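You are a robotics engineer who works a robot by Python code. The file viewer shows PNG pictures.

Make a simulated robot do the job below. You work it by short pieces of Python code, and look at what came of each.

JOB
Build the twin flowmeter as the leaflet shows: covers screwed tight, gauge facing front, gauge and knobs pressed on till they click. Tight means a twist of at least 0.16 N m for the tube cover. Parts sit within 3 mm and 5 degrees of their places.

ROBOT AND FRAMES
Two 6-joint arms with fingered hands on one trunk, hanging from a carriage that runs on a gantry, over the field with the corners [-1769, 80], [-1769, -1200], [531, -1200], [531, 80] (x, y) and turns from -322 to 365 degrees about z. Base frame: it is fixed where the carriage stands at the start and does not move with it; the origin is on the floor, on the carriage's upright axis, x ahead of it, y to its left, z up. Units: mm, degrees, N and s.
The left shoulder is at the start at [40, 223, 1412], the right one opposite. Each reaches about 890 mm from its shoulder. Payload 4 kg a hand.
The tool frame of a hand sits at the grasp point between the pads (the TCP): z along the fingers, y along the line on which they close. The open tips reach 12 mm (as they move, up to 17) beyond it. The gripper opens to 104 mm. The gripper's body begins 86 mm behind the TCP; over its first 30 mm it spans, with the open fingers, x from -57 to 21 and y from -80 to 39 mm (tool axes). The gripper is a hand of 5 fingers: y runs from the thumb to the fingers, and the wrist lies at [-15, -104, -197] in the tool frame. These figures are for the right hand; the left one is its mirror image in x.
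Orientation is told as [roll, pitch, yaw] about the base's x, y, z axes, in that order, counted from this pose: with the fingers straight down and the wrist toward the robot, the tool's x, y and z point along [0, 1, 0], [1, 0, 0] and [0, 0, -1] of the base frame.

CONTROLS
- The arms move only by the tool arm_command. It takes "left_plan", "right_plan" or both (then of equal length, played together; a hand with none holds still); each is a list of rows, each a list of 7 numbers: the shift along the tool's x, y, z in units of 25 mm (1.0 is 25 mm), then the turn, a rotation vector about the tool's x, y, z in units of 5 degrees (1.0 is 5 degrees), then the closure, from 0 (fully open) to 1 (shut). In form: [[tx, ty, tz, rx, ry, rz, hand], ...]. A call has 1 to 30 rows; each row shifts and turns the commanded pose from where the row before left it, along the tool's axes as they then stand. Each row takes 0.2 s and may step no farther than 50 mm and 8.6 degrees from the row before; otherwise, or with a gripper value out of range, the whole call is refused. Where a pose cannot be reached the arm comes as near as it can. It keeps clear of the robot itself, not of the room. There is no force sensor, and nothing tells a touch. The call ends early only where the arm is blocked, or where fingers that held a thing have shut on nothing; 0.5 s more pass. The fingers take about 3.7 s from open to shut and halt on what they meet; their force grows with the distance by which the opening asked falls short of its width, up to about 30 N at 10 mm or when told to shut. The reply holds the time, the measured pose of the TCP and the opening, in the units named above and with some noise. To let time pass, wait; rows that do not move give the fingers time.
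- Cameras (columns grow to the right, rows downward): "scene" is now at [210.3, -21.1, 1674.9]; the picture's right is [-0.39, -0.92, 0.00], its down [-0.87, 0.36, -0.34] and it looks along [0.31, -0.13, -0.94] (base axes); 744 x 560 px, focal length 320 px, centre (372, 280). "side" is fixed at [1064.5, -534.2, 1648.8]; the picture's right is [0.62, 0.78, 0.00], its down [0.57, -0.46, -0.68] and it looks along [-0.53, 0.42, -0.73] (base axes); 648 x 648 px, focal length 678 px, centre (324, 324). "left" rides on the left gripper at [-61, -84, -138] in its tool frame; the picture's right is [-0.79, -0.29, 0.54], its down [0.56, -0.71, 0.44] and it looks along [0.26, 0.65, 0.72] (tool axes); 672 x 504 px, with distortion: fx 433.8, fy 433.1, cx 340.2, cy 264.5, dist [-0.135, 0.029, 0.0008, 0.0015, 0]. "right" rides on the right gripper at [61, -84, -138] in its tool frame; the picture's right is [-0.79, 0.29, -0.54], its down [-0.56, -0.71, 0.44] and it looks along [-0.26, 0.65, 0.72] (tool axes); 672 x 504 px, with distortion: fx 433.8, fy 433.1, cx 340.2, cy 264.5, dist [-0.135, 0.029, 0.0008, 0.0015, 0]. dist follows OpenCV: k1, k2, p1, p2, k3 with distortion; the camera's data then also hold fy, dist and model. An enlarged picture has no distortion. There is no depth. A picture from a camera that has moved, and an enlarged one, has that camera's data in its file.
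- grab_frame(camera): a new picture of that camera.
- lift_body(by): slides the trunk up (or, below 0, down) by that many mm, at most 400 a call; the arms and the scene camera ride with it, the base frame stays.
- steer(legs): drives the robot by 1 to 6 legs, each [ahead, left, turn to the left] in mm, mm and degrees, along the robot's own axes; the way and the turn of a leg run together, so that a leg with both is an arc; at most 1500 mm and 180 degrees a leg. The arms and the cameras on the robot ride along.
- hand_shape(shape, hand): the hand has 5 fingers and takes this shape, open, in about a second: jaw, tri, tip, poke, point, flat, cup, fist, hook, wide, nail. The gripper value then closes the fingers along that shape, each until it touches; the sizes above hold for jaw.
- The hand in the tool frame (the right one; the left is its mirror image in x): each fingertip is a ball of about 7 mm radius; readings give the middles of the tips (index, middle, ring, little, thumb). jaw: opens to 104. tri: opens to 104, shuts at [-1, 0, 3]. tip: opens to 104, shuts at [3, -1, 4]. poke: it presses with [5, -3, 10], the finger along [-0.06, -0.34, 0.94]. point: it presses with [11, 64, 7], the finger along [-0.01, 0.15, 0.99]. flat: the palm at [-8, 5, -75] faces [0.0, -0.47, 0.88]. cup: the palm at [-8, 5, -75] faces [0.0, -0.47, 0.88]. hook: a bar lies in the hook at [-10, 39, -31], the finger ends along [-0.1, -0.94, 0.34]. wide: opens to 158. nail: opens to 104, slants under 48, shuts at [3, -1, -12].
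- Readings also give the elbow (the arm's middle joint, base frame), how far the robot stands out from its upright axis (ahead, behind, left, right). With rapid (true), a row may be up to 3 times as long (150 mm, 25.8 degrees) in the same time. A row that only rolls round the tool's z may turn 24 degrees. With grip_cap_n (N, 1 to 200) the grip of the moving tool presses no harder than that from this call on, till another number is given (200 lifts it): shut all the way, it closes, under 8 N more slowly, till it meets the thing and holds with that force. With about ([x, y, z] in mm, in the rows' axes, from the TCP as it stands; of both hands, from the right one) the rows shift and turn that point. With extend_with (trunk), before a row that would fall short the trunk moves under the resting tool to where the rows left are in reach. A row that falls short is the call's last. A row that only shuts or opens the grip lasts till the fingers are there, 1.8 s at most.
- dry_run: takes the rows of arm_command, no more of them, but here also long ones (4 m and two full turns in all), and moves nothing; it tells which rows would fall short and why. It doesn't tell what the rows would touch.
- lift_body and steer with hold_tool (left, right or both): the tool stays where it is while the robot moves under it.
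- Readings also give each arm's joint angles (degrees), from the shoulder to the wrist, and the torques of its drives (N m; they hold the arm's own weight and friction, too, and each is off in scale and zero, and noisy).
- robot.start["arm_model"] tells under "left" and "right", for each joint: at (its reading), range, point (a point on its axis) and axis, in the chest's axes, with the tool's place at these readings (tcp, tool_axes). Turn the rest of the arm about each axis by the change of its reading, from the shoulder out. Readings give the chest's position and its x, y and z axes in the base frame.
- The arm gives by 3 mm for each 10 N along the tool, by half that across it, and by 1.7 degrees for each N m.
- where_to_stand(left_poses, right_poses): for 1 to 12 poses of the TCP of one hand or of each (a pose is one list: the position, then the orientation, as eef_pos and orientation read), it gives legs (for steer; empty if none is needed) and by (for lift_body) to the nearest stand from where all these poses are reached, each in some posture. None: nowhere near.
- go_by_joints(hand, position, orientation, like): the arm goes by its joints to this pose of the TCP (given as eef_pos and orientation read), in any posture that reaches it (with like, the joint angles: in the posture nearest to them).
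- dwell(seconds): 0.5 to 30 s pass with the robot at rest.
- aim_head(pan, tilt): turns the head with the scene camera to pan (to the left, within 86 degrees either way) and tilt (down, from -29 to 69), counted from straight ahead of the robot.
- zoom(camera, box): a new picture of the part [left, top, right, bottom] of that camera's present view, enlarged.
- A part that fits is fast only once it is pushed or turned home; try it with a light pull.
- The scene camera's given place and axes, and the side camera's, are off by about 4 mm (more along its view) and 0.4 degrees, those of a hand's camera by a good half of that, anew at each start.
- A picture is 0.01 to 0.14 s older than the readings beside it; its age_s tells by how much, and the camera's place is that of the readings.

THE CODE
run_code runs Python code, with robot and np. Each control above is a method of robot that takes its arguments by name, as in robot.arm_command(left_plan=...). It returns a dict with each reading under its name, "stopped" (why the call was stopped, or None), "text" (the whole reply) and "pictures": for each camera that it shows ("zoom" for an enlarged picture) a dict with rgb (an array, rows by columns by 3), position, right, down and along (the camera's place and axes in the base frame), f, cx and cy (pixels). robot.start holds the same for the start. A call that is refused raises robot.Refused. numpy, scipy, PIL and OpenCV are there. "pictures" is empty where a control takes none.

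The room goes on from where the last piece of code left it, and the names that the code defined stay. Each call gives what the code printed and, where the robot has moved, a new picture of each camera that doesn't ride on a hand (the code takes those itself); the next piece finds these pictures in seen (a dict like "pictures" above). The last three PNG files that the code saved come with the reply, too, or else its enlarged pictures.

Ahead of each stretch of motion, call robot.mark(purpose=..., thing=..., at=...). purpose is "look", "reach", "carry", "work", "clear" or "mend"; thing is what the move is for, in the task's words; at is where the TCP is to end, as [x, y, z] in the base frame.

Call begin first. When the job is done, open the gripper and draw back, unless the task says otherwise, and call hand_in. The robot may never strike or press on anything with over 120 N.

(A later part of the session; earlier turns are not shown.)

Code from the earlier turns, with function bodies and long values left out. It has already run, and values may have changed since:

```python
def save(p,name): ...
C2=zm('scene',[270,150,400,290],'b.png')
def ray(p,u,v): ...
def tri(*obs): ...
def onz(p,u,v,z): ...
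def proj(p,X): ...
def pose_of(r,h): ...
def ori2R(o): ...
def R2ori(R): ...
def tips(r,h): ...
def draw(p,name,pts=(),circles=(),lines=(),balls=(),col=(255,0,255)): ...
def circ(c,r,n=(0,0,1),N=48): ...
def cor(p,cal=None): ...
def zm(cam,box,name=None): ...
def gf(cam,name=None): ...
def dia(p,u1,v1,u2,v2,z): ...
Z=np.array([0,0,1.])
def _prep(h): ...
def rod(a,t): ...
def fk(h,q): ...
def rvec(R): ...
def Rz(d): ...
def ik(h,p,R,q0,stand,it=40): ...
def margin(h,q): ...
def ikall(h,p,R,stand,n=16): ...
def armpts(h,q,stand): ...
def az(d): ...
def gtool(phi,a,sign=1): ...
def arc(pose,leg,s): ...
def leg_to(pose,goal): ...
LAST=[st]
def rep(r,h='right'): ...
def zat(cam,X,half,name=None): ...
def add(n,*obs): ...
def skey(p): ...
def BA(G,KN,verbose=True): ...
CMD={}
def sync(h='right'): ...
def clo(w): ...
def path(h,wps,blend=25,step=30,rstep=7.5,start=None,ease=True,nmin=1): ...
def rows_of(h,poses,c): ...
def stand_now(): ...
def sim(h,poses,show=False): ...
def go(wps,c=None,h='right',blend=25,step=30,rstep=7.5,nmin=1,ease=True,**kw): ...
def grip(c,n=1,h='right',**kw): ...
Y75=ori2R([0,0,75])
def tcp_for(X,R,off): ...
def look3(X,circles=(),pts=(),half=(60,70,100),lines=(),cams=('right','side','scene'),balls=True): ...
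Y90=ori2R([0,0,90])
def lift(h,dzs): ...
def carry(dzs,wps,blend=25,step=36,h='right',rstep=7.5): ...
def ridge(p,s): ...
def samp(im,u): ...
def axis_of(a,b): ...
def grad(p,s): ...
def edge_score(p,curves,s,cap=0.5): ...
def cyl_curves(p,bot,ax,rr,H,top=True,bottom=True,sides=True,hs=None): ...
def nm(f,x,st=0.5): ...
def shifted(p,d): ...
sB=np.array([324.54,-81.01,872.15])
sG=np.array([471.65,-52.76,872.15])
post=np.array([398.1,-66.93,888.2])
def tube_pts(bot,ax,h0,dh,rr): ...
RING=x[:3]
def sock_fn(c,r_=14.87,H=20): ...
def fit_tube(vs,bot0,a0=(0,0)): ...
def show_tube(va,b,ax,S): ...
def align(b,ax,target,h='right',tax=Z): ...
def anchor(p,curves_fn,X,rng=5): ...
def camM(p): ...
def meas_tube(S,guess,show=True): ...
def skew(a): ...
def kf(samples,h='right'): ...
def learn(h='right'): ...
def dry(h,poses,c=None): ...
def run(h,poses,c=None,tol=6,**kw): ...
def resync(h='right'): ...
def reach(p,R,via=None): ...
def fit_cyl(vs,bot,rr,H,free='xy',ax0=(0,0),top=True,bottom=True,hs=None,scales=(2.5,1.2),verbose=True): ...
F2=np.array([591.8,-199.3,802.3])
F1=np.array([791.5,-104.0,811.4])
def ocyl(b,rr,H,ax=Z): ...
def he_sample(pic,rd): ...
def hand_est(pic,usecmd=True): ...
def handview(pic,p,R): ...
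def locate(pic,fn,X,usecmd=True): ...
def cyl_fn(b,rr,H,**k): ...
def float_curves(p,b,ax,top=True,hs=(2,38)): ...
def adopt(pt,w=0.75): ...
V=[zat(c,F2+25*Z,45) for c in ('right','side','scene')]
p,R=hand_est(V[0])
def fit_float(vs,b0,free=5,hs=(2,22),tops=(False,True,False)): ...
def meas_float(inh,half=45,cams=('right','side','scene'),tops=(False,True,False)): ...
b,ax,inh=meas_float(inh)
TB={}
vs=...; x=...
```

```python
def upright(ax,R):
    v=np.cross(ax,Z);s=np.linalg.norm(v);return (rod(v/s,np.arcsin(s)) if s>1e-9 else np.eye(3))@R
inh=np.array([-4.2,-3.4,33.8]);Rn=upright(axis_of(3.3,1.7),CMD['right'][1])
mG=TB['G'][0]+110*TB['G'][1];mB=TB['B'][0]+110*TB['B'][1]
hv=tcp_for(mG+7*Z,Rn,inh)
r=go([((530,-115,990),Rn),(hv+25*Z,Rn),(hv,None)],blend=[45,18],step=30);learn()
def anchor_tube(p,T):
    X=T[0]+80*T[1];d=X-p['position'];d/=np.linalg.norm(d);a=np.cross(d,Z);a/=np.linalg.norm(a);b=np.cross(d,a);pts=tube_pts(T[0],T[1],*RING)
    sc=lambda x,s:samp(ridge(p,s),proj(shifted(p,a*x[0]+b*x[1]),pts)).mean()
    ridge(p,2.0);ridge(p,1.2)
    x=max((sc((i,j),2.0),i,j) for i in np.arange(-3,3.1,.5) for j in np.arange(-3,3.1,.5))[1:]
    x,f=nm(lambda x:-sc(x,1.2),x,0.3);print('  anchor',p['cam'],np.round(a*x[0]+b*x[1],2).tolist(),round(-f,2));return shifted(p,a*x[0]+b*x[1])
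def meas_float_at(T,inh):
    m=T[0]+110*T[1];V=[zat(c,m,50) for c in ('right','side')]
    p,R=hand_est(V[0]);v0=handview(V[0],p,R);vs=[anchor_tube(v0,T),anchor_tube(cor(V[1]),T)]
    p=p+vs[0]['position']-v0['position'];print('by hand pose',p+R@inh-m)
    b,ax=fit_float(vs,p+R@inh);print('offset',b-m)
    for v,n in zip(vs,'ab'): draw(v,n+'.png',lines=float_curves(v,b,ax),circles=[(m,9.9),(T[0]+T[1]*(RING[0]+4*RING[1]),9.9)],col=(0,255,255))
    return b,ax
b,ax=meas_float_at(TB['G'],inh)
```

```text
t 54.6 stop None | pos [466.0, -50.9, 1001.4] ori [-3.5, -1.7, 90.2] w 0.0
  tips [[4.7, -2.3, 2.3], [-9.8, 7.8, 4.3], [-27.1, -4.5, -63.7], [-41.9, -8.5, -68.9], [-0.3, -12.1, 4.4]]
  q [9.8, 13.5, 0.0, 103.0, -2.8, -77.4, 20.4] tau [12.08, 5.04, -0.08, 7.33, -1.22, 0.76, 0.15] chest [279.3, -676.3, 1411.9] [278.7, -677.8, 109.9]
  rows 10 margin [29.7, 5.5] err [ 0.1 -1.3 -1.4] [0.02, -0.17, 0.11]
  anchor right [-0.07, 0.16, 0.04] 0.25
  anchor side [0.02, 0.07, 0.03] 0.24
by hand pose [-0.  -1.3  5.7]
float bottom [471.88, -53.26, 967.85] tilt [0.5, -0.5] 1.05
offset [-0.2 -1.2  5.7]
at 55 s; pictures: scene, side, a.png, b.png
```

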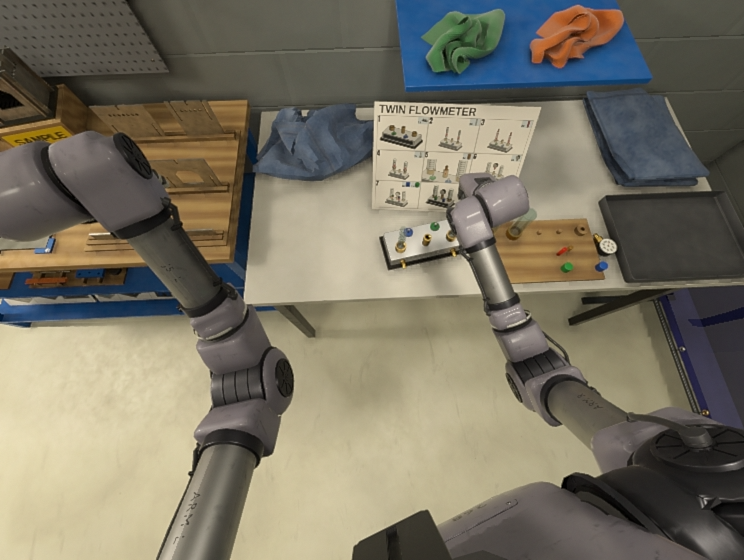

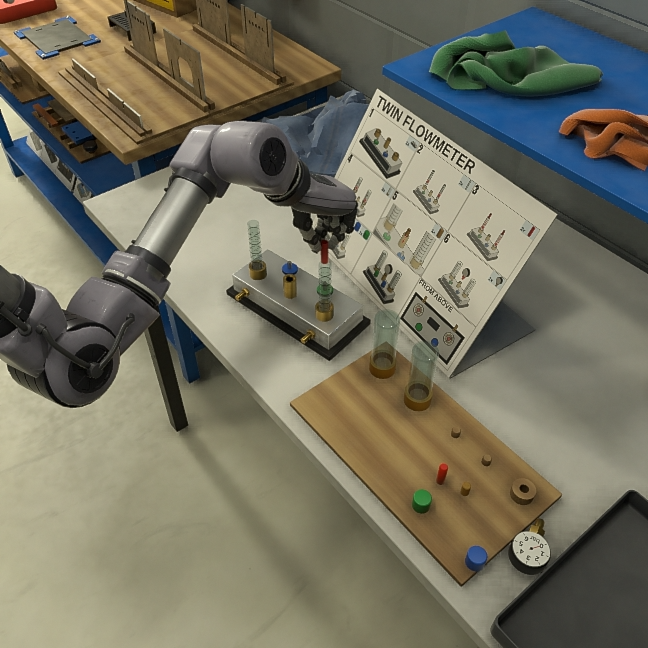

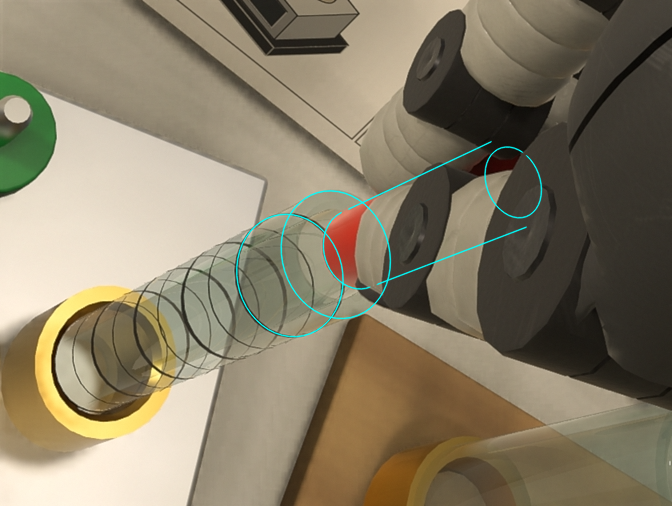

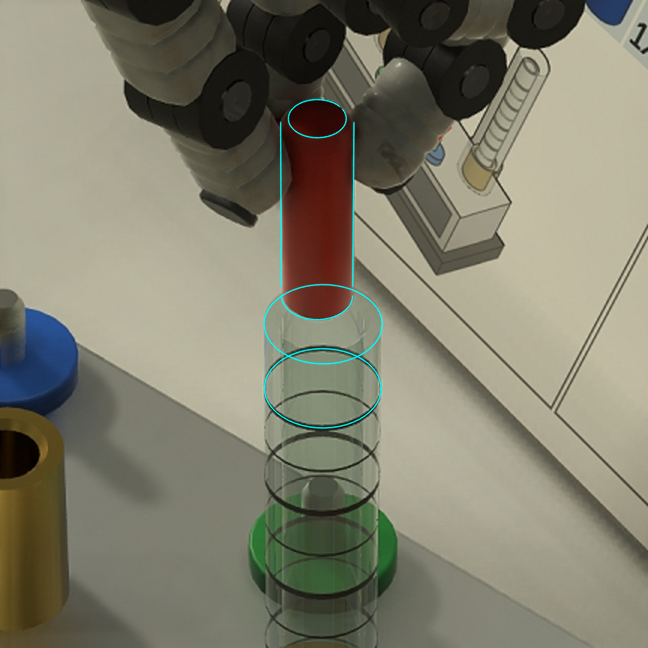

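```python
pn,Rn=CMD['right'][0]+[0.1,1.0,0],CMD['right'][1]
r=run('right',[(pn-d*Z,Rn) for d in (1.5,4,7,10.5,15,20,23.5)]);learn()
zat('side',mG-10*Z,50,'a.png');zat('right',mG-10*Z,50,'b.png')
```

```text
t 56.5 stop None | pos [464.9, -50.0, 978.6] ori [-3.5, -1.7, 90.1] w 0.0
  tips [[4.7, -2.3, 2.3], [-9.8, 7.8, 4.3], [-27.1, -4.5, -63.7], [-41.9, -8.5, -68.9], [-0.3, -12.1, 4.4]]
  q [8.8, 12.8, 0.0, 99.9, -3.7, -73.3, 20.7] tau [11.64, 5.11, 0.2, 7.64, -1.08, 0.69, 0.1] chest [279.3, -676.2, 1411.9] [278.7, -677.8, 109.9]
  rows 7 margin [35.9, 0.9] err [-1.1 -1.1 -0.4] [0.01, -0.14, -0.01]
at 56 s; pictures: scene, side, a.png, b.png
```

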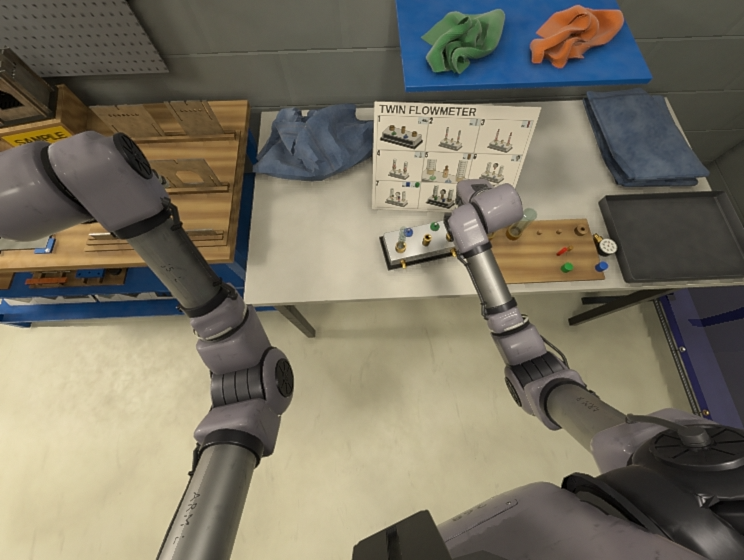

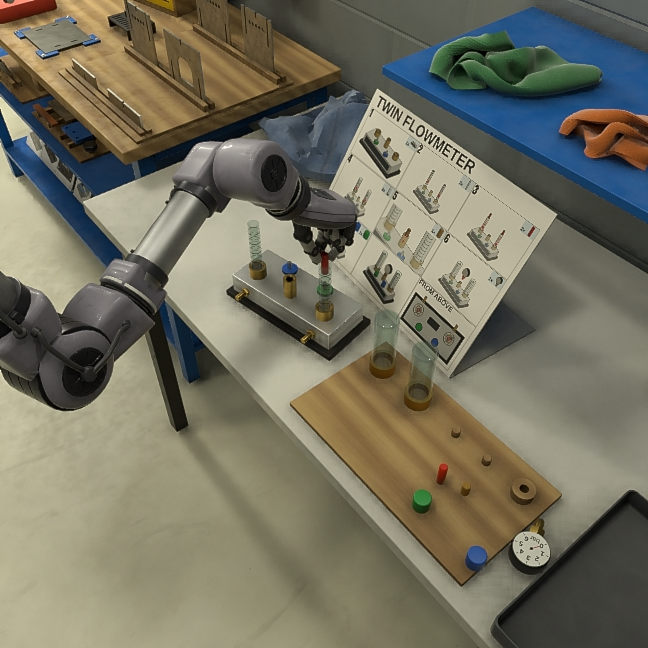

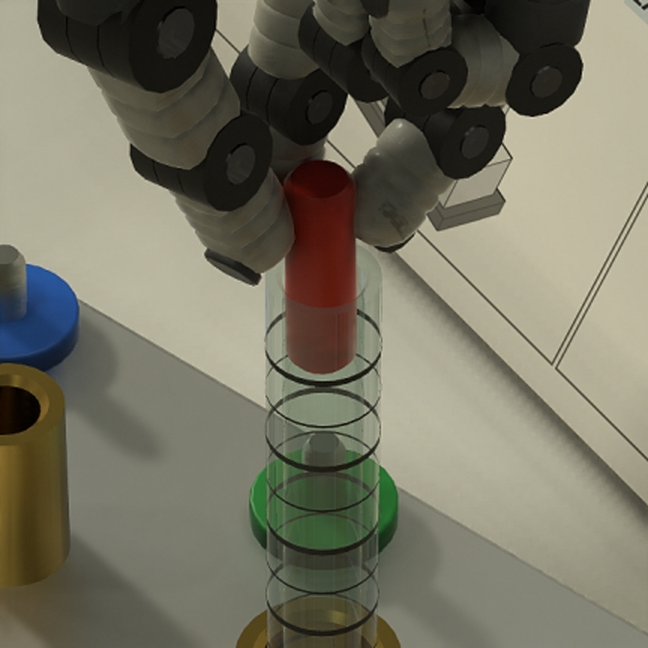

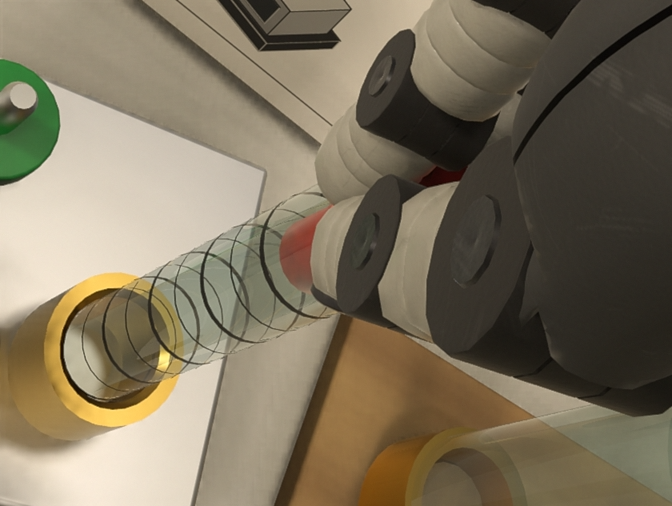

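```python
robot.mark(purpose='clear',thing='red float',at=[466,-50,1005])
r=run('right',lift('right',[0,0,0,1,10,25]),clo(24));learn()
zat('side',sG+40*Z,70,'c.png')
OFT=[3,-0.7,0]
g=tcp_for(F1+34.5*Z,Y75,OFT)
robot.mark(purpose='reach',thing='second red float',at=[float(v) for v in g])
r=rep(robot.hand_shape(shape='tip',hand='right'));CMD['right'][2]=0
ps=path('right',[((600,-75,985),None),((740,-92,935),Y75),(g+60*Z,Y75),(g+27*Z,None)],[40,40,25],28)
print(sim('right',ps),len(ps))
r=run('right',ps,clo(24));learn()
pic=zat('right',F1+30*Z,50);pt,Rt,va=locate(pic,lambda p:float_curves(p,F1,Z),F1+30*Z)
print('hand',pt,'cmd',CMD['right'][0],'float in tool',Rt.T@(F1+40*Z-pt))
bl=[(pt+Rt@np.array(t),7) for t in np.array(LAST[-1]['right_fingertips'])[[0,4]]]
draw(va,'a.png',lines=float_curves(va,F1,Z),balls=bl)
v=cor(zat('scene',F1+50*Z,70));draw(v,'b.png',lines=float_curves(v,F1,Z),balls=bl)
```

```text
t 59.3 stop None | pos [467.1, -50.2, 1002.8] ori [-3.5, -1.7, 90.1] w 23.5
  tips [[6.9, 18.7, 4.4], [-9.4, 18.9, 3.9], [-25.9, -7.9, -55.4], [-42.5, -10.2, -62.0], [0.3, -19.8, 2.6]]
  q [10.0, 13.7, 0.0, 103.1, -2.6, -77.6, 20.4] tau [12.99, 5.43, -0.03, 6.85, -1.07, 0.63, -0.05] chest [279.4, -676.1, 1411.9] [278.7, -677.8, 109.9]
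  rows 6 margin [35.9, 2.6] err [ 1.3 -1.1 -1.1] [0.01, -0.12, -0.02]
t 60.2 stop None | pos [467.0, -50.0, 1002.7] ori [-3.5, -1.7, 90.1] w 98.6
  tips [[10.0, 56.4, 3.3], [-9.9, -3.3, -43.0], [-25.9, -7.9, -55.4], [-42.5, -10.2, -62.0], [-0.4, -58.9, 1.8]]
  q [10.0, 13.7, 0.0, 103.0, -2.6, -77.6, 20.4] tau [12.22, 4.66, -0.03, 7.11, -1.18, 0.73, 0.08] chest [279.4, -676.1, 1411.9] [278.7, -677.8, 109.9]
(np.float64(37.5), np.float64(6.0)) 15
t 63.7 stop None | pos [796.0, -104.2, 872.9] ori [-0.1, 0.2, 75.2] w 25.0
  tips [[7.0, 17.8, 4.5], [-9.0, -4.5, -46.8], [-26.1, -7.0, -55.1], [-42.5, -10.2, -62.0], [0.0, -19.5, 3.6]]
  q [-15.5, 50.6, 0.0, 74.4, 30.9, -32.5, 38.2] tau [5.77, 15.74, -0.15, 3.02, -1.02, 0.48, 0.11] chest [279.3, -676.2, 1411.9] [278.7, -677.8, 109.9]
  rows 15 margin [37.5, 6.0] err [ 1.4 -0.1  0. ] [-0.22, -0.05, 0.2]
  anchor right [-0.37, -0.69, -0.43] 1.07
hand [ 795.3 -104.9  872.2] cmd [ 794.8 -104.1  872.9] float in tool [ 4.  -0.  20.8]
at 64 s; pictures: scene, side, c.png, a.png, b.png
```

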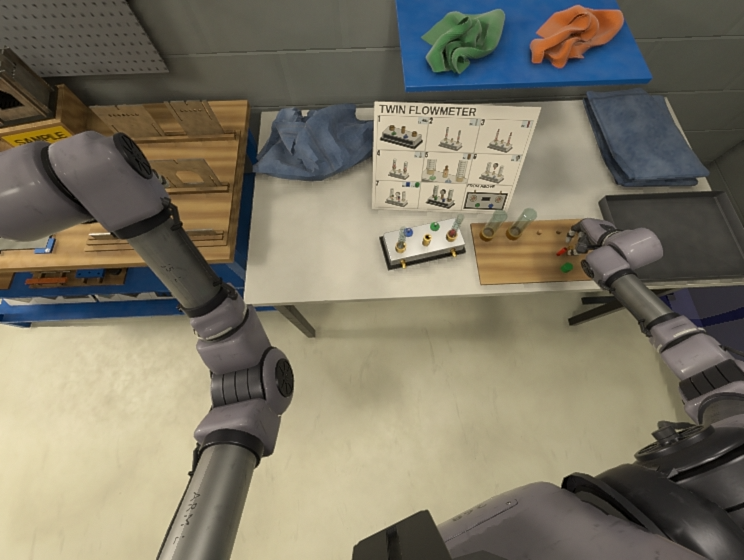

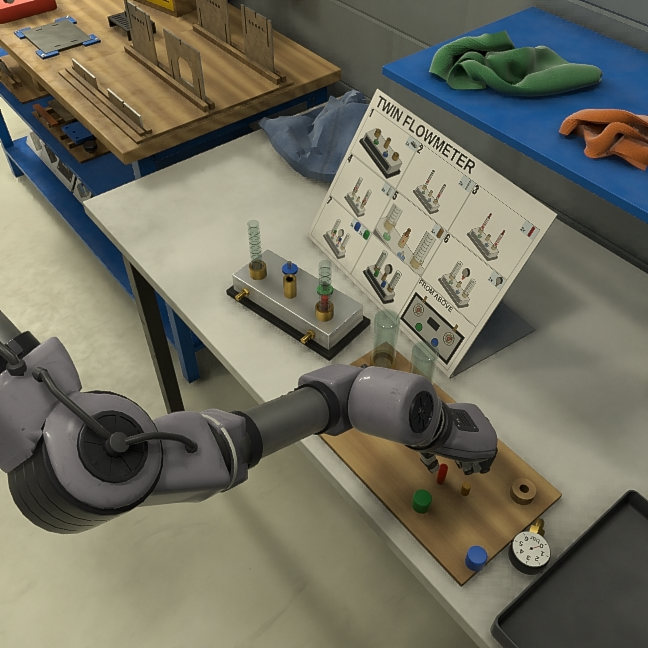

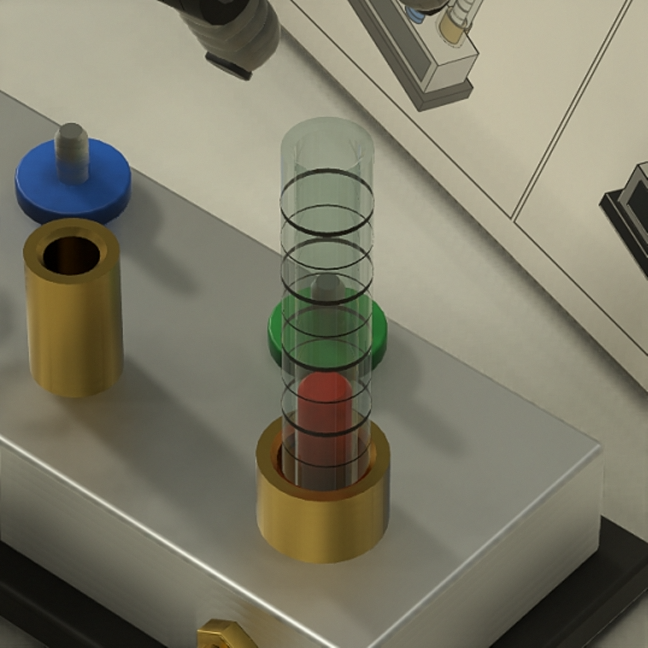

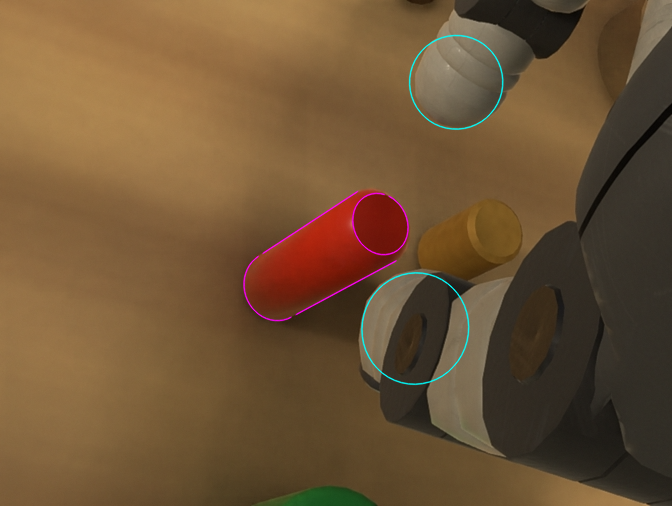

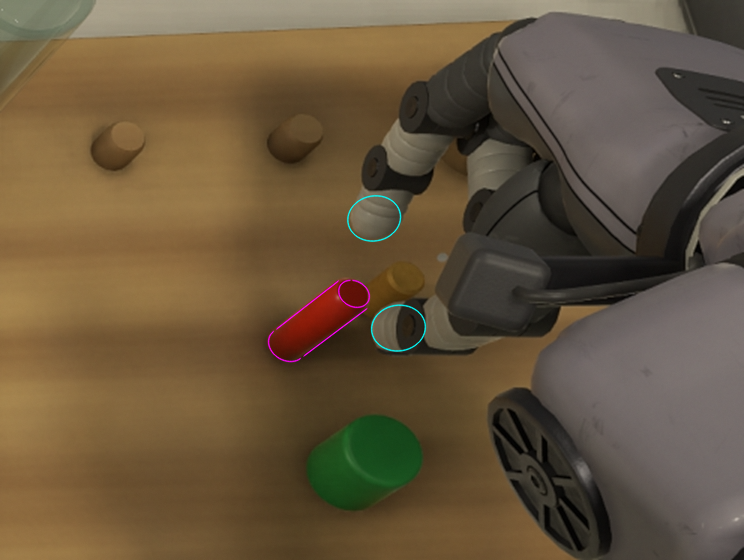

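```python
he_sample(pic,LAST[-1])
OFT=[3.1,-0.7,0];g=tcp_for(F1+35*Z,Y75,OFT)
adopt(pt)
r=go([(g,Y75)],step=10)
pic=zat('right',F1+25*Z,50);pt,Rt,va=locate(pic,lambda p:float_curves(p,F1,Z),F1+30*Z)
off=Rt.T@(F1+31*Z-pt);print('float in tool',off)
draw(va,'a.png',lines=float_curves(va,F1,Z))
if np.linalg.norm(off[:2]-OFT[:2])<2.5:
    adopt(pt,0.6)
    r=go([(g,Y75)],c=1.0,nmin=7,grip_cap_n=6)
    b,ax,inh=meas_float(np.array([3.1,-0.7,35]),tops=(True,False,True))
```

```text
t 65.0 stop None | pos [794.7, -104.1, 846.7] ori [-0.1, 0.1, 75.2] w 25.0
  tips [[7.0, 17.8, 4.5], [-9.0, -4.5, -46.8], [-26.1, -7.0, -55.1], [-42.5, -10.2, -62.0], [0.0, -19.5, 3.6]]
  q [-10.8, 46.2, 0.0, 68.3, 30.8, -30.9, 32.1] tau [5.22, 15.97, 0.03, 3.67, -1.14, 0.6, 0.09] chest [279.3, -676.0, 1411.9] [278.7, -677.8, 109.9]
  rows 5 margin [51.0, 1.7] err [0.  0.  0.3] [-0.12, -0.07, 0.2]
  anchor right [-0.64, 0.69, -0.02] 1.14
float in tool [ 2.3 -1.   4. ]
t 67.6 stop None | pos [793.7, -105.2, 847.5] ori [-0.2, 0.1, 75.2] w 7.4
  tips [[5.5, 7.4, 3.4], [-9.2, -2.8, -58.4], [-27.0, -5.5, -65.3], [-43.7, -7.3, -69.8], [-0.9, -13.0, 2.8]]
  q [-11.1, 46.3, 0.0, 68.5, 30.6, -30.9, 32.5] tau [5.65, 15.44, -0.28, 3.48, -0.97, 0.6, 0.02] chest [279.4, -676.1, 1411.9] [278.7, -677.8, 109.9]
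  rows 7 margin [54.8, 0.9] err [-1.  -1.1  1.1] [-0.15, -0.17, 0.2]
float bottom [792.67, -106.95, 811.44] tilt [0.1, 0.2] 0.77
in hand [ 1.6 -2.4 35. ] was [ 3.1 -0.7 35. ]
at 68 s; pictures: scene, side, a.png, b.png, c.png
```

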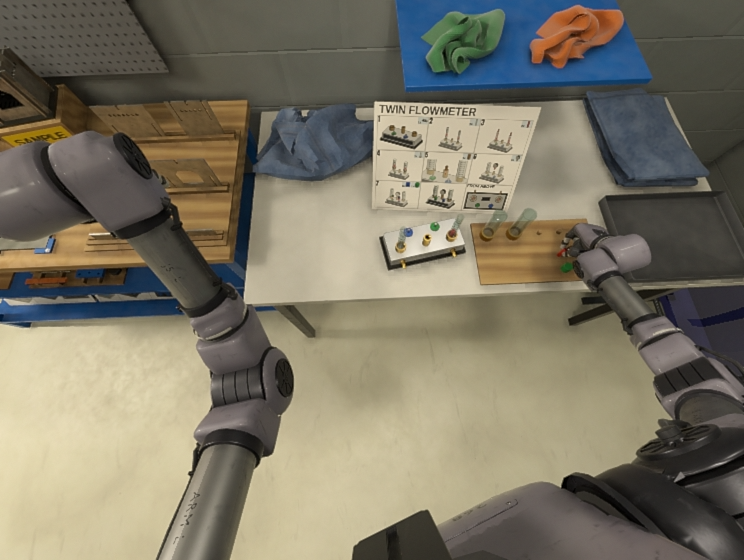

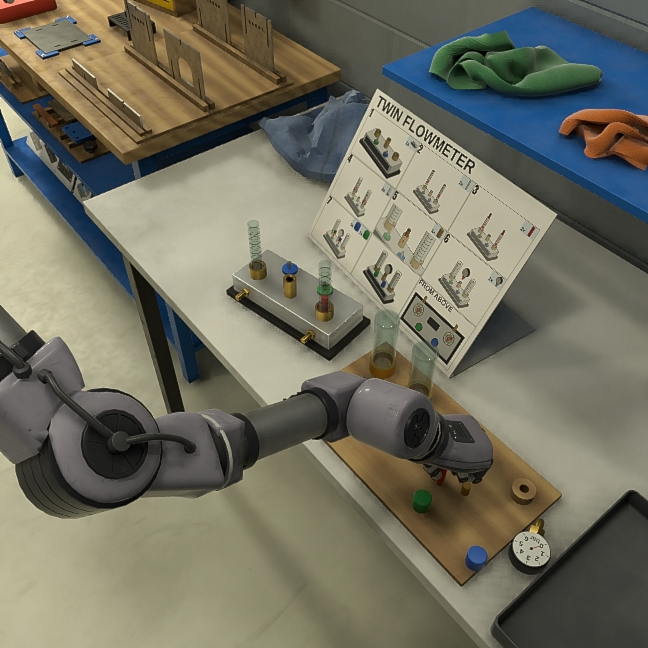

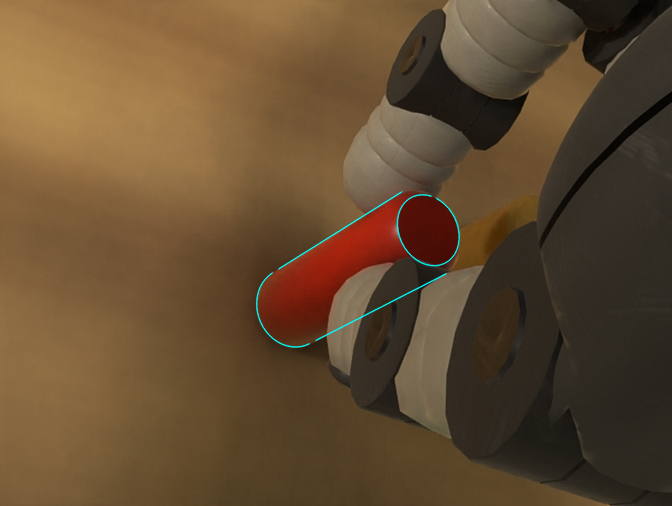

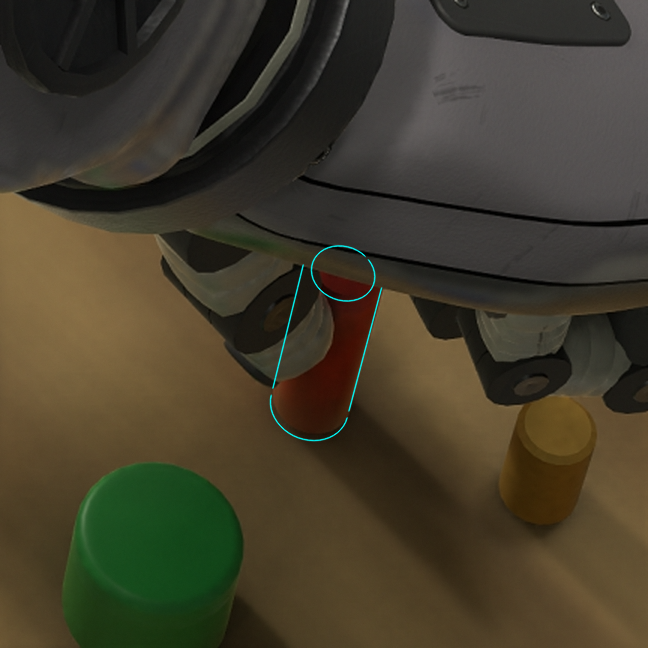

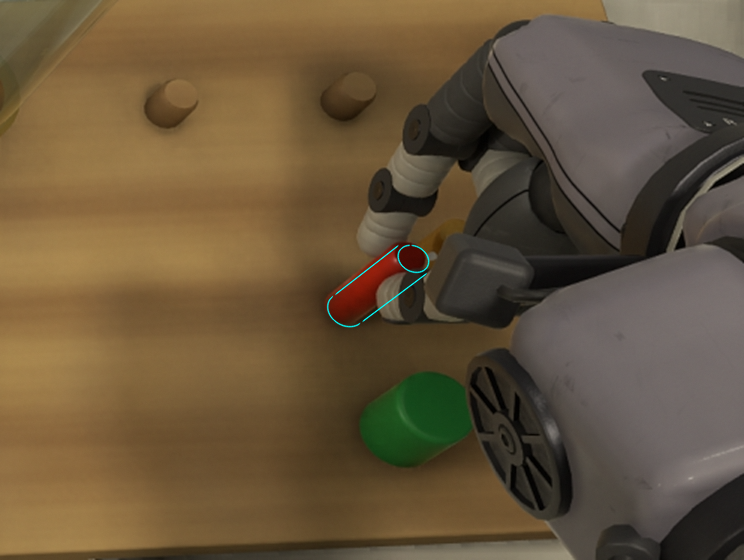

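```python
robot.mark(purpose='carry',thing='second red float',at=[float(sB[0]),float(sB[1]),980])
Y108=ori2R([0,0,108]);hv=tcp_for(mB+8*Z,Y108,inh)
ps=carry([5,16,32],[((760,-95,920),None),((540,-88,1020),Y90),(hv+22*Z,Y108),(hv,None)],[25,60,18],step=36)
r=run('right',ps);learn()
b,ax=meas_float_at(TB['B'],inh)
```

```text
t 72.1 stop None | pos [324.2, -78.3, 1004.2] ori [0.0, 0.0, 107.9] w 6.6
  tips [[6.0, 8.7, 4.0], [-10.7, -3.2, -59.5], [-27.6, -3.6, -65.6], [-43.7, -7.3, -69.8], [0.7, -12.3, 2.7]]
  q [14.5, -5.3, 0.0, 102.7, -6.3, -80.1, 0.5] tau [13.58, -0.39, -0.25, 7.35, -0.79, 0.81, 0.06] chest [279.3, -676.1, 1411.9] [278.7, -677.8, 109.9]
  rows 20 margin [17.6, 7.2] err [-0.8  0.3 -1.1] [0.0, 0.0, -0.1]
  anchor right [0.31, 1.21, 0.6] 0.21
  anchor side [-0.01, 0.03, 0.03] 0.29
by hand pose [-0.6  1.3  7.9]
float bottom [323.09, -80.17, 970.32] tilt [0.6, -0.0] 1.05
offset [-1.   1.2  8.1]
at 72 s; pictures: scene, side, a.png, b.png
```

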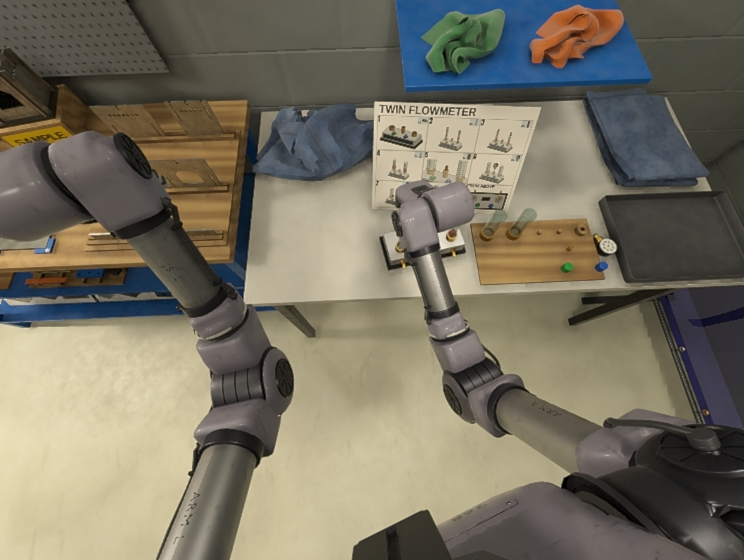

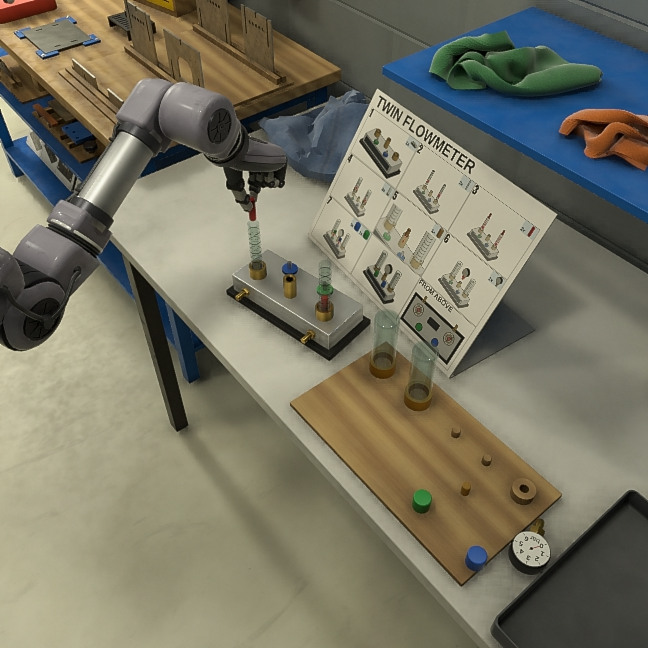

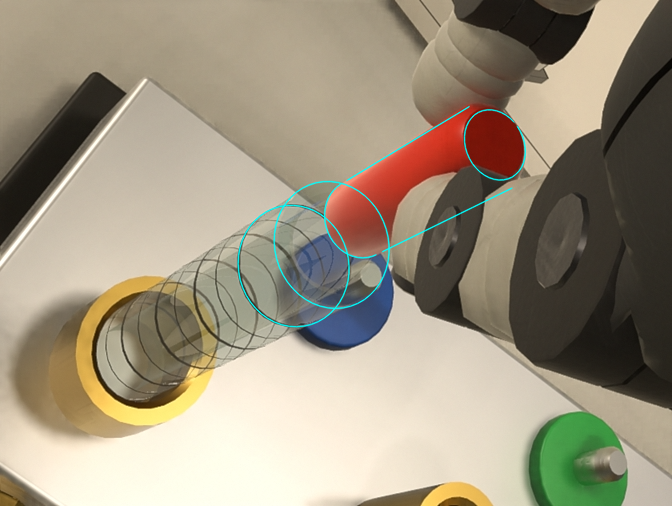

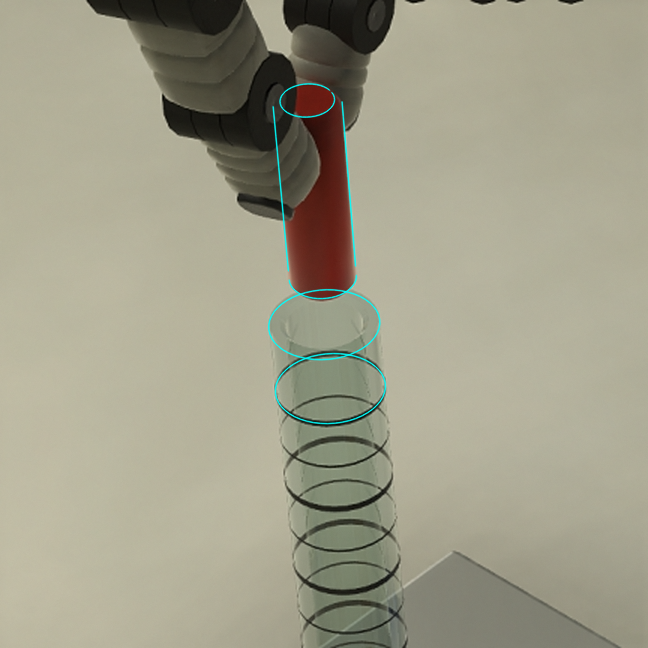

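```python
pn,Rn=CMD['right'][0]+[0.7,-1.0,0],CMD['right'][1]
r=run('right',[(pn-d*Z,Rn) for d in (2,5.5,9,12.5,17,22,26)]);learn()
zat('side',mB-10*Z,50,'a.png');zat('right',mB-10*Z,50,'b.png')
# covers: collar fit
CV=[]
vs=[cor(zat('side',(630,-31,860),90)),cor(zat('scene',(630,-31,860),110)),cor(C2)]
for x0 in (590.8,670.8):
    x=[x0,-31,21,22,18.8,116]
    def cc(v,x):
        b=np.array([x[0],x[1],811.5]);return cyl_curves(v,b,Z,x[2],x[3])+cyl_curves(v,b,Z,x[4],x[5],bottom=False,hs=(45,110))
    for s in (2.5,1.2): x,f=nm(lambda x:-sum(edge_score(v,cc(v,x),s) for v in vs),x,0.5)
    print(np.round(x,2).tolist(),f);CV.append(x)
draw(vs[1],'c.png',lines=cc(vs[1],CV[0])+cc(vs[1],CV[1]))
```

```text
t 73.9 stop None | pos [326.2, -79.8, 979.9] ori [0.0, -0.1, 107.9] w 6.6
  tips [[6.0, 8.7, 4.0], [-10.7, -3.2, -59.5], [-27.6, -3.6, -65.6], [-43.7, -7.3, -69.8], [0.7, -12.3, 2.7]]
  q [12.6, -4.8, 0.0, 100.2, -5.8, -75.7, 0.9] tau [13.39, -0.25, 0.15, 7.15, -0.84, 0.81, 0.12] chest [279.4, -676.1, 1411.9] [278.7, -677.8, 109.9]
  rows 7 margin [17.8, 0.9] err [ 0.7 -0.3  0.8] [0.1, 0.05, -0.09]
[590.9, -30.46, 20.81, 22.05, 18.78, 116.51] -2.0578209972605954
[670.81, -30.65, 20.83, 22.01, 18.68, 116.59] -1.87332111915159
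at 74 s; pictures: scene, side, a.png, b.png, c.png
```

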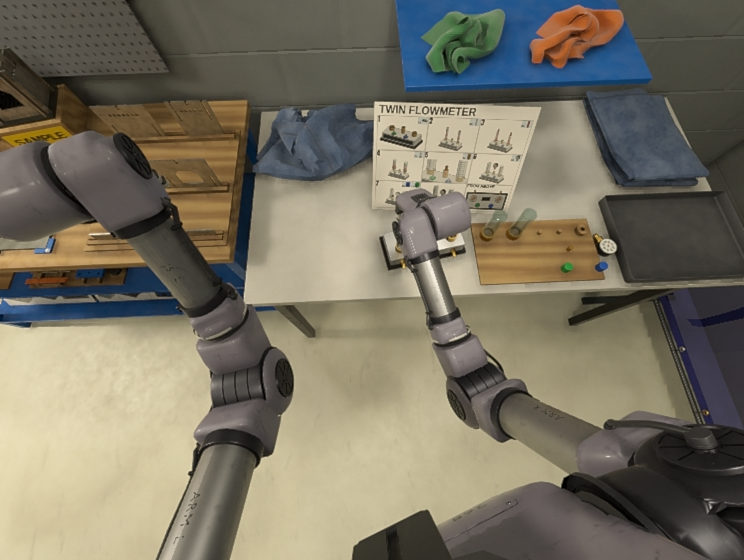

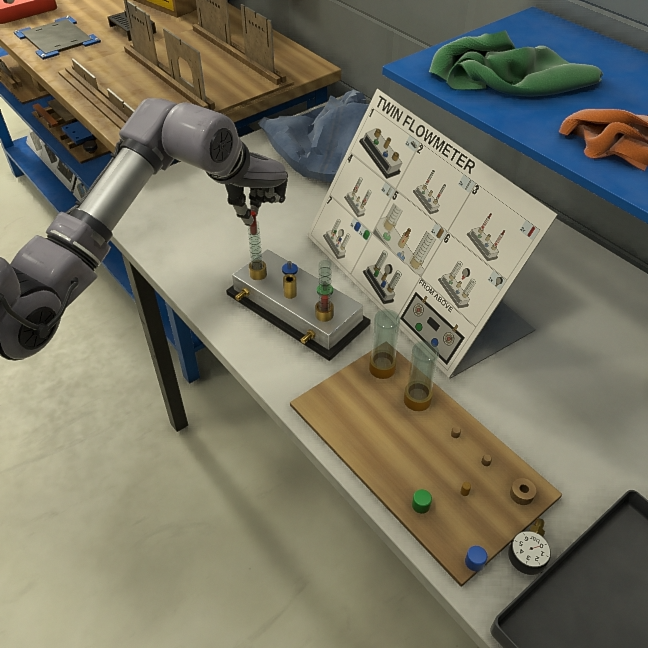

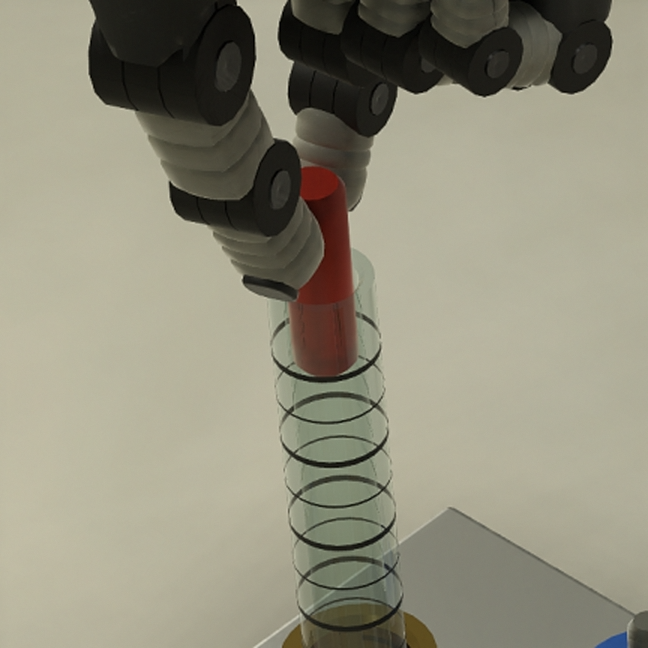

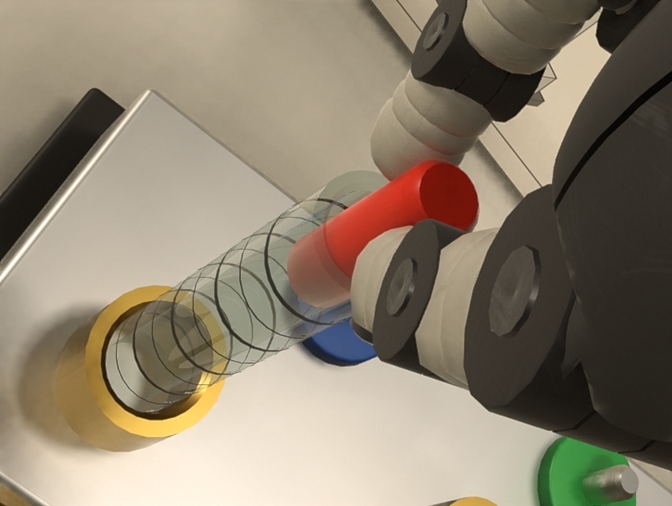

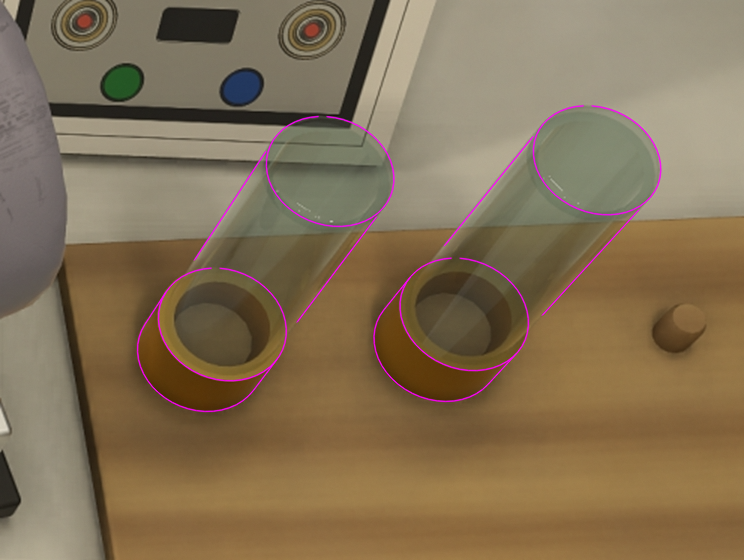

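```python
robot.mark(purpose='clear',thing='second red float',at=[325,-80,1005])
r=run('right',lift('right',[0,0,0,1,10,25]),clo(24));learn()
zat('side',post+10*Z,110,'a.png')
def span(S,z,stand,q1min=-7):
    q0_,ok=ik('right',[S[0],S[1],z],ori2R([0,0,130]),[20,30,0,90,20,-70,0],stand);out=[]
    for sg in (1,-1):
        q=q0_;y=130
        while abs(y-130)<260:
            qn,ok=ik('right',[S[0],S[1],z],ori2R([0,0,y+5*sg]),q,stand)
            if not ok or margin('right',qn)<3 or qn[1]<q1min or qn[3]<20: break
            q=qn;y+=5*sg
        out.append(y)
    return out
for stand in [stand_now(),(230,-680,1412,110),(200,-680,1412,110),(200,-640,1412,110),(220,-640,1412,115),(279,-676,1412,118),(250,-620,1412,120),(200,-640,1480,110)]:
    print(np.array(stand),'B',span(sB,948,stand),span(sB,1070,stand),'G',span(sG,948,stand),span(sG,1070,stand),'filter',[ (lambda o:(round(o[0][3]),round(o[0][5]),o[1]))(ik('right',[826,-90,828],ori2R([0,0,y]),[0,45,0,60,30,-30,20],stand)) for y in (60,75)])
```

```text
t 76.5 stop None | pos [326.1, -79.6, 1002.8] ori [0.0, -0.1, 107.9] w 24.3
  tips [[6.4, 17.6, 3.7], [-9.1, -3.5, -47.2], [-25.8, -7.8, -54.9], [-43.1, -10.1, -62.0], [-0.9, -19.8, 2.8]]
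  q [14.1, -5.0, 0.0, 102.9, -5.9, -79.9, 0.6] tau [14.09, 0.04, 0.34, 7.31, -0.82, 0.67, 0.01] chest [279.3, -675.9, 1411.9] [278.7, -677.8, 109.9]
  rows 6 margin [17.8, 2.6] err [ 0.5 -0.  -1.4] [0.09, 0.04, -0.09]
[ 279.3 -675.9 1411.9  109.9] B [225, 105] [190, 110] G [235, -25] [195, 20] filter [(55, -32, True), (54, -28, True)]
[ 230 -680 1412  110] B [215, 70] [190, 80] G [220, -30] [195, 20] filter [(39, -27, True), (34, -27, True)]
[ 200 -680 1412  110] B [215, -15] [190, 50] G [215, -35] [195, 20] filter [(14, -22, np.False_), (22, -29, np.False_)]
[ 200 -640 1412  110] B [210, 60] [195, 70] G [210, -10] [200, 30] filter [(45, -24, True), (40, -25, True)]
[ 220 -640 1412  115] B [215, 0] [205, 50] G [220, 0] [130, 130] filter [(53, -21, True), (51, -18, True)]
[ 279 -676 1412  118] B [220, 50] [200, 65] G [220, -5] [210, 35] filter [(58, -26, True), (57, -19, True)]
[ 250 -620 1412  120] B [225, 35] [215, 60] G [230, 10] [130, 130] filter [(61, -16, True), (60, -7, True)]
[ 200 -640 1480  110] B [235, 50] [200, 65] G [220, -65] [205, 5] filter [(17, -13, np.False_), (36, -18, np.False_)]
at 76 s; pictures: scene, side, a.png
```

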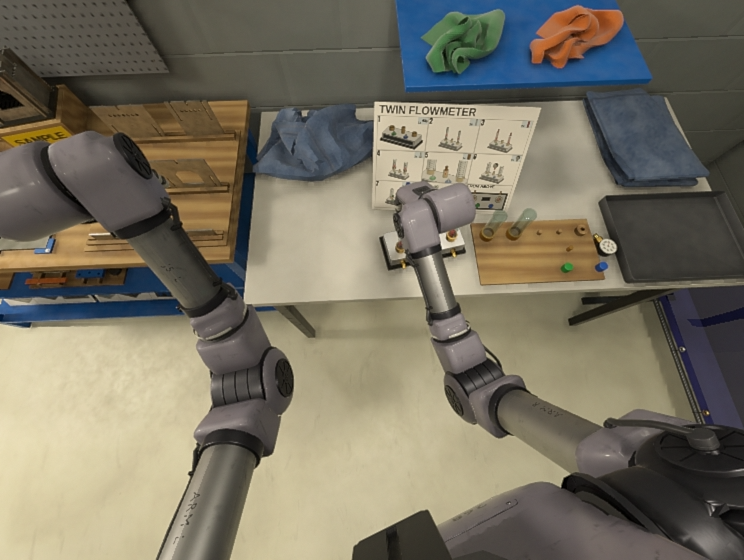

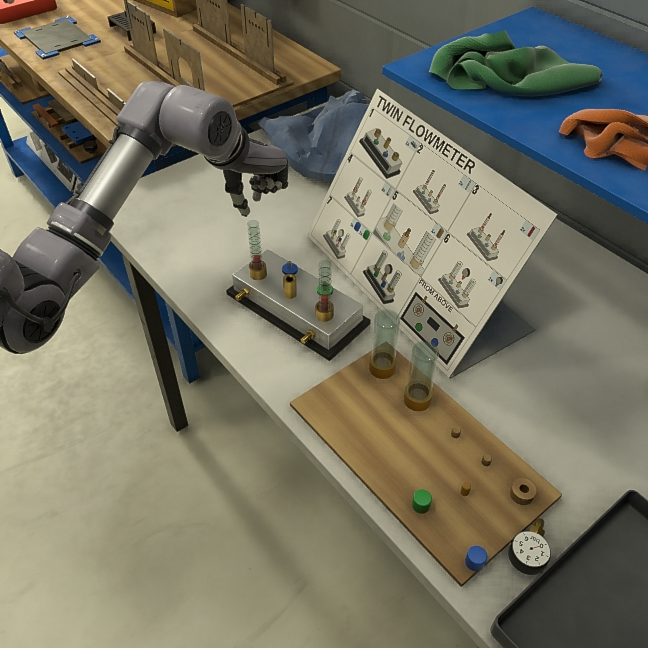

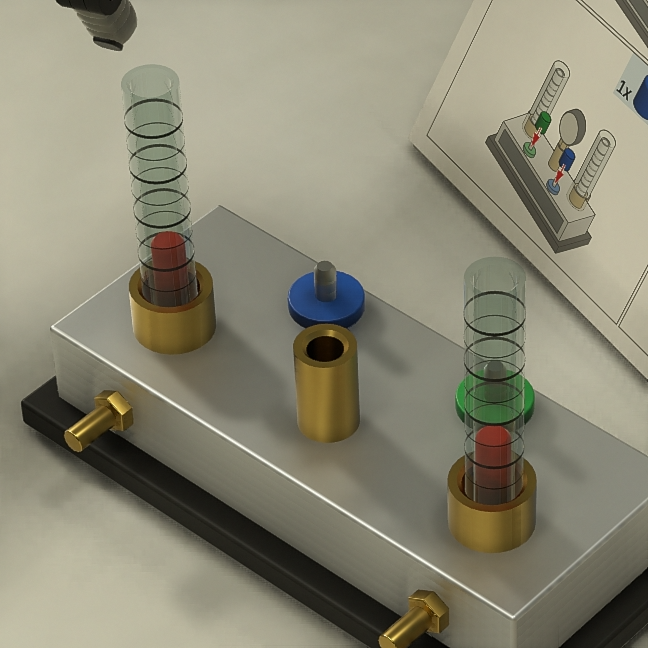

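```python
K1=np.array([590.9,-30.5,811.5]);K2=np.array([670.8,-30.65,811.5])
def cover_curves(v,b,ax,hs=(42,80),top=False):
    return cyl_curves(v,b,ax,20.82,22.0)+cyl_curves(v,b,ax,18.75,116.5,bottom=False,top=top,hs=hs)
OFC=[-0.8,0,0];Y105=ori2R([0,0,105])
g=tcp_for(K1+95*Z,Y105,OFC)
robot.mark(purpose='reach',thing='tube cover',at=[float(v) for v in g])
r=rep(robot.hand_shape(shape='tri',hand='right'));CMD['right'][2]=0
r=go([((520,-45,1003),Y105),(g+75*Z,None),(g+42*Z,None)],blend=[40,25],step=30,c=clo(52));learn()
pic=zat('right',K1+70*Z,75);pt,Rt,va=locate(pic,lambda p:cover_curves(p,K1,Z,(42,110),True),K1+60*Z)
print('hand',pt,'cmd',CMD['right'][0]);he_sample(pic,LAST[-1])
if np.linalg.norm(pt-CMD['right'][0])<3:
    adopt(pt,0.6);r=go([(g,Y105)],step=13)
    pic=zat('right',K1+70*Z,75);pt,Rt,va=locate(pic,lambda p:cover_curves(p,K1,Z),K1+40*Z);print('cover in tool',Rt.T@(K1+92*Z-pt))
draw(va,'a.png',lines=cover_curves(va,K1,Z,(42,110),True))
```

```text
t 77.4 stop None | pos [326.2, -79.7, 1002.6] ori [0.0, -0.1, 107.9] w 97.2
  tips [[11.1, 57.8, 2.9], [-10.1, 55.7, 4.0], [-25.8, -7.8, -54.9], [-43.1, -10.1, -62.0], [-0.2, -58.5, 2.1]]
  q [14.1, -5.0, 0.0, 102.9, -5.9, -79.9, 0.6] tau [13.85, -0.27, -0.11, 7.18, -0.88, 0.86, 0.0] chest [279.4, -676.1, 1411.9] [278.7, -677.8, 109.9]
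t 80.2 stop None | pos [591.1, -31.3, 950.4] ori [-0.2, 0.0, 105.2] w 52.1
  tips [[8.7, 32.9, 4.5], [-9.8, 32.9, 3.6], [-25.6, -7.3, -56.6], [-43.1, -10.1, -62.0], [-0.2, -34.6, 2.7]]
  q [3.2, 39.0, 0.0, 90.7, 35.3, -56.9, 6.0] tau [10.73, 11.8, -0.29, 6.13, -1.1, 0.68, 0.13] chest [279.3, -676.1, 1411.9] [278.7, -677.8, 109.9]
  rows 12 margin [20.3, 5.6] err [ 1.  -0.6  1.9] [0.05, -0.19, 0.2]
  anchor right [-0.5, 0.12, -0.03] 0.71
hand [590.2 -31.1 949.8] cmd [590.3 -30.8 948.8]
t 81.5 stop None | pos [590.8, -31.0, 905.8] ori [-0.3, 0.1, 105.2] w 52.1
  tips [[8.7, 32.9, 4.5], [-9.8, 32.9, 3.6], [-25.6, -7.3, -56.6], [-43.1, -10.1, -62.0], [-0.2, -34.6, 2.7]]
  q [4.8, 34.7, 0.0, 83.0, 33.9, -52.1, 0.8] tau [10.47, 11.02, -0.17, 6.48, -1.04, 0.79, 0.09] chest [279.3, -676.1, 1411.9] [278.7, -677.8, 109.9]
  rows 5 margin [54.3, 2.1] err [ 0.7 -0.3 -0.7] [-0.02, -0.32, 0.2]
  anchor right [-0.21, 0.62, 0.28] 0.7
cover in tool [ 0.1 -0.4  2.8]
at 82 s; pictures: scene, side, a.png
```

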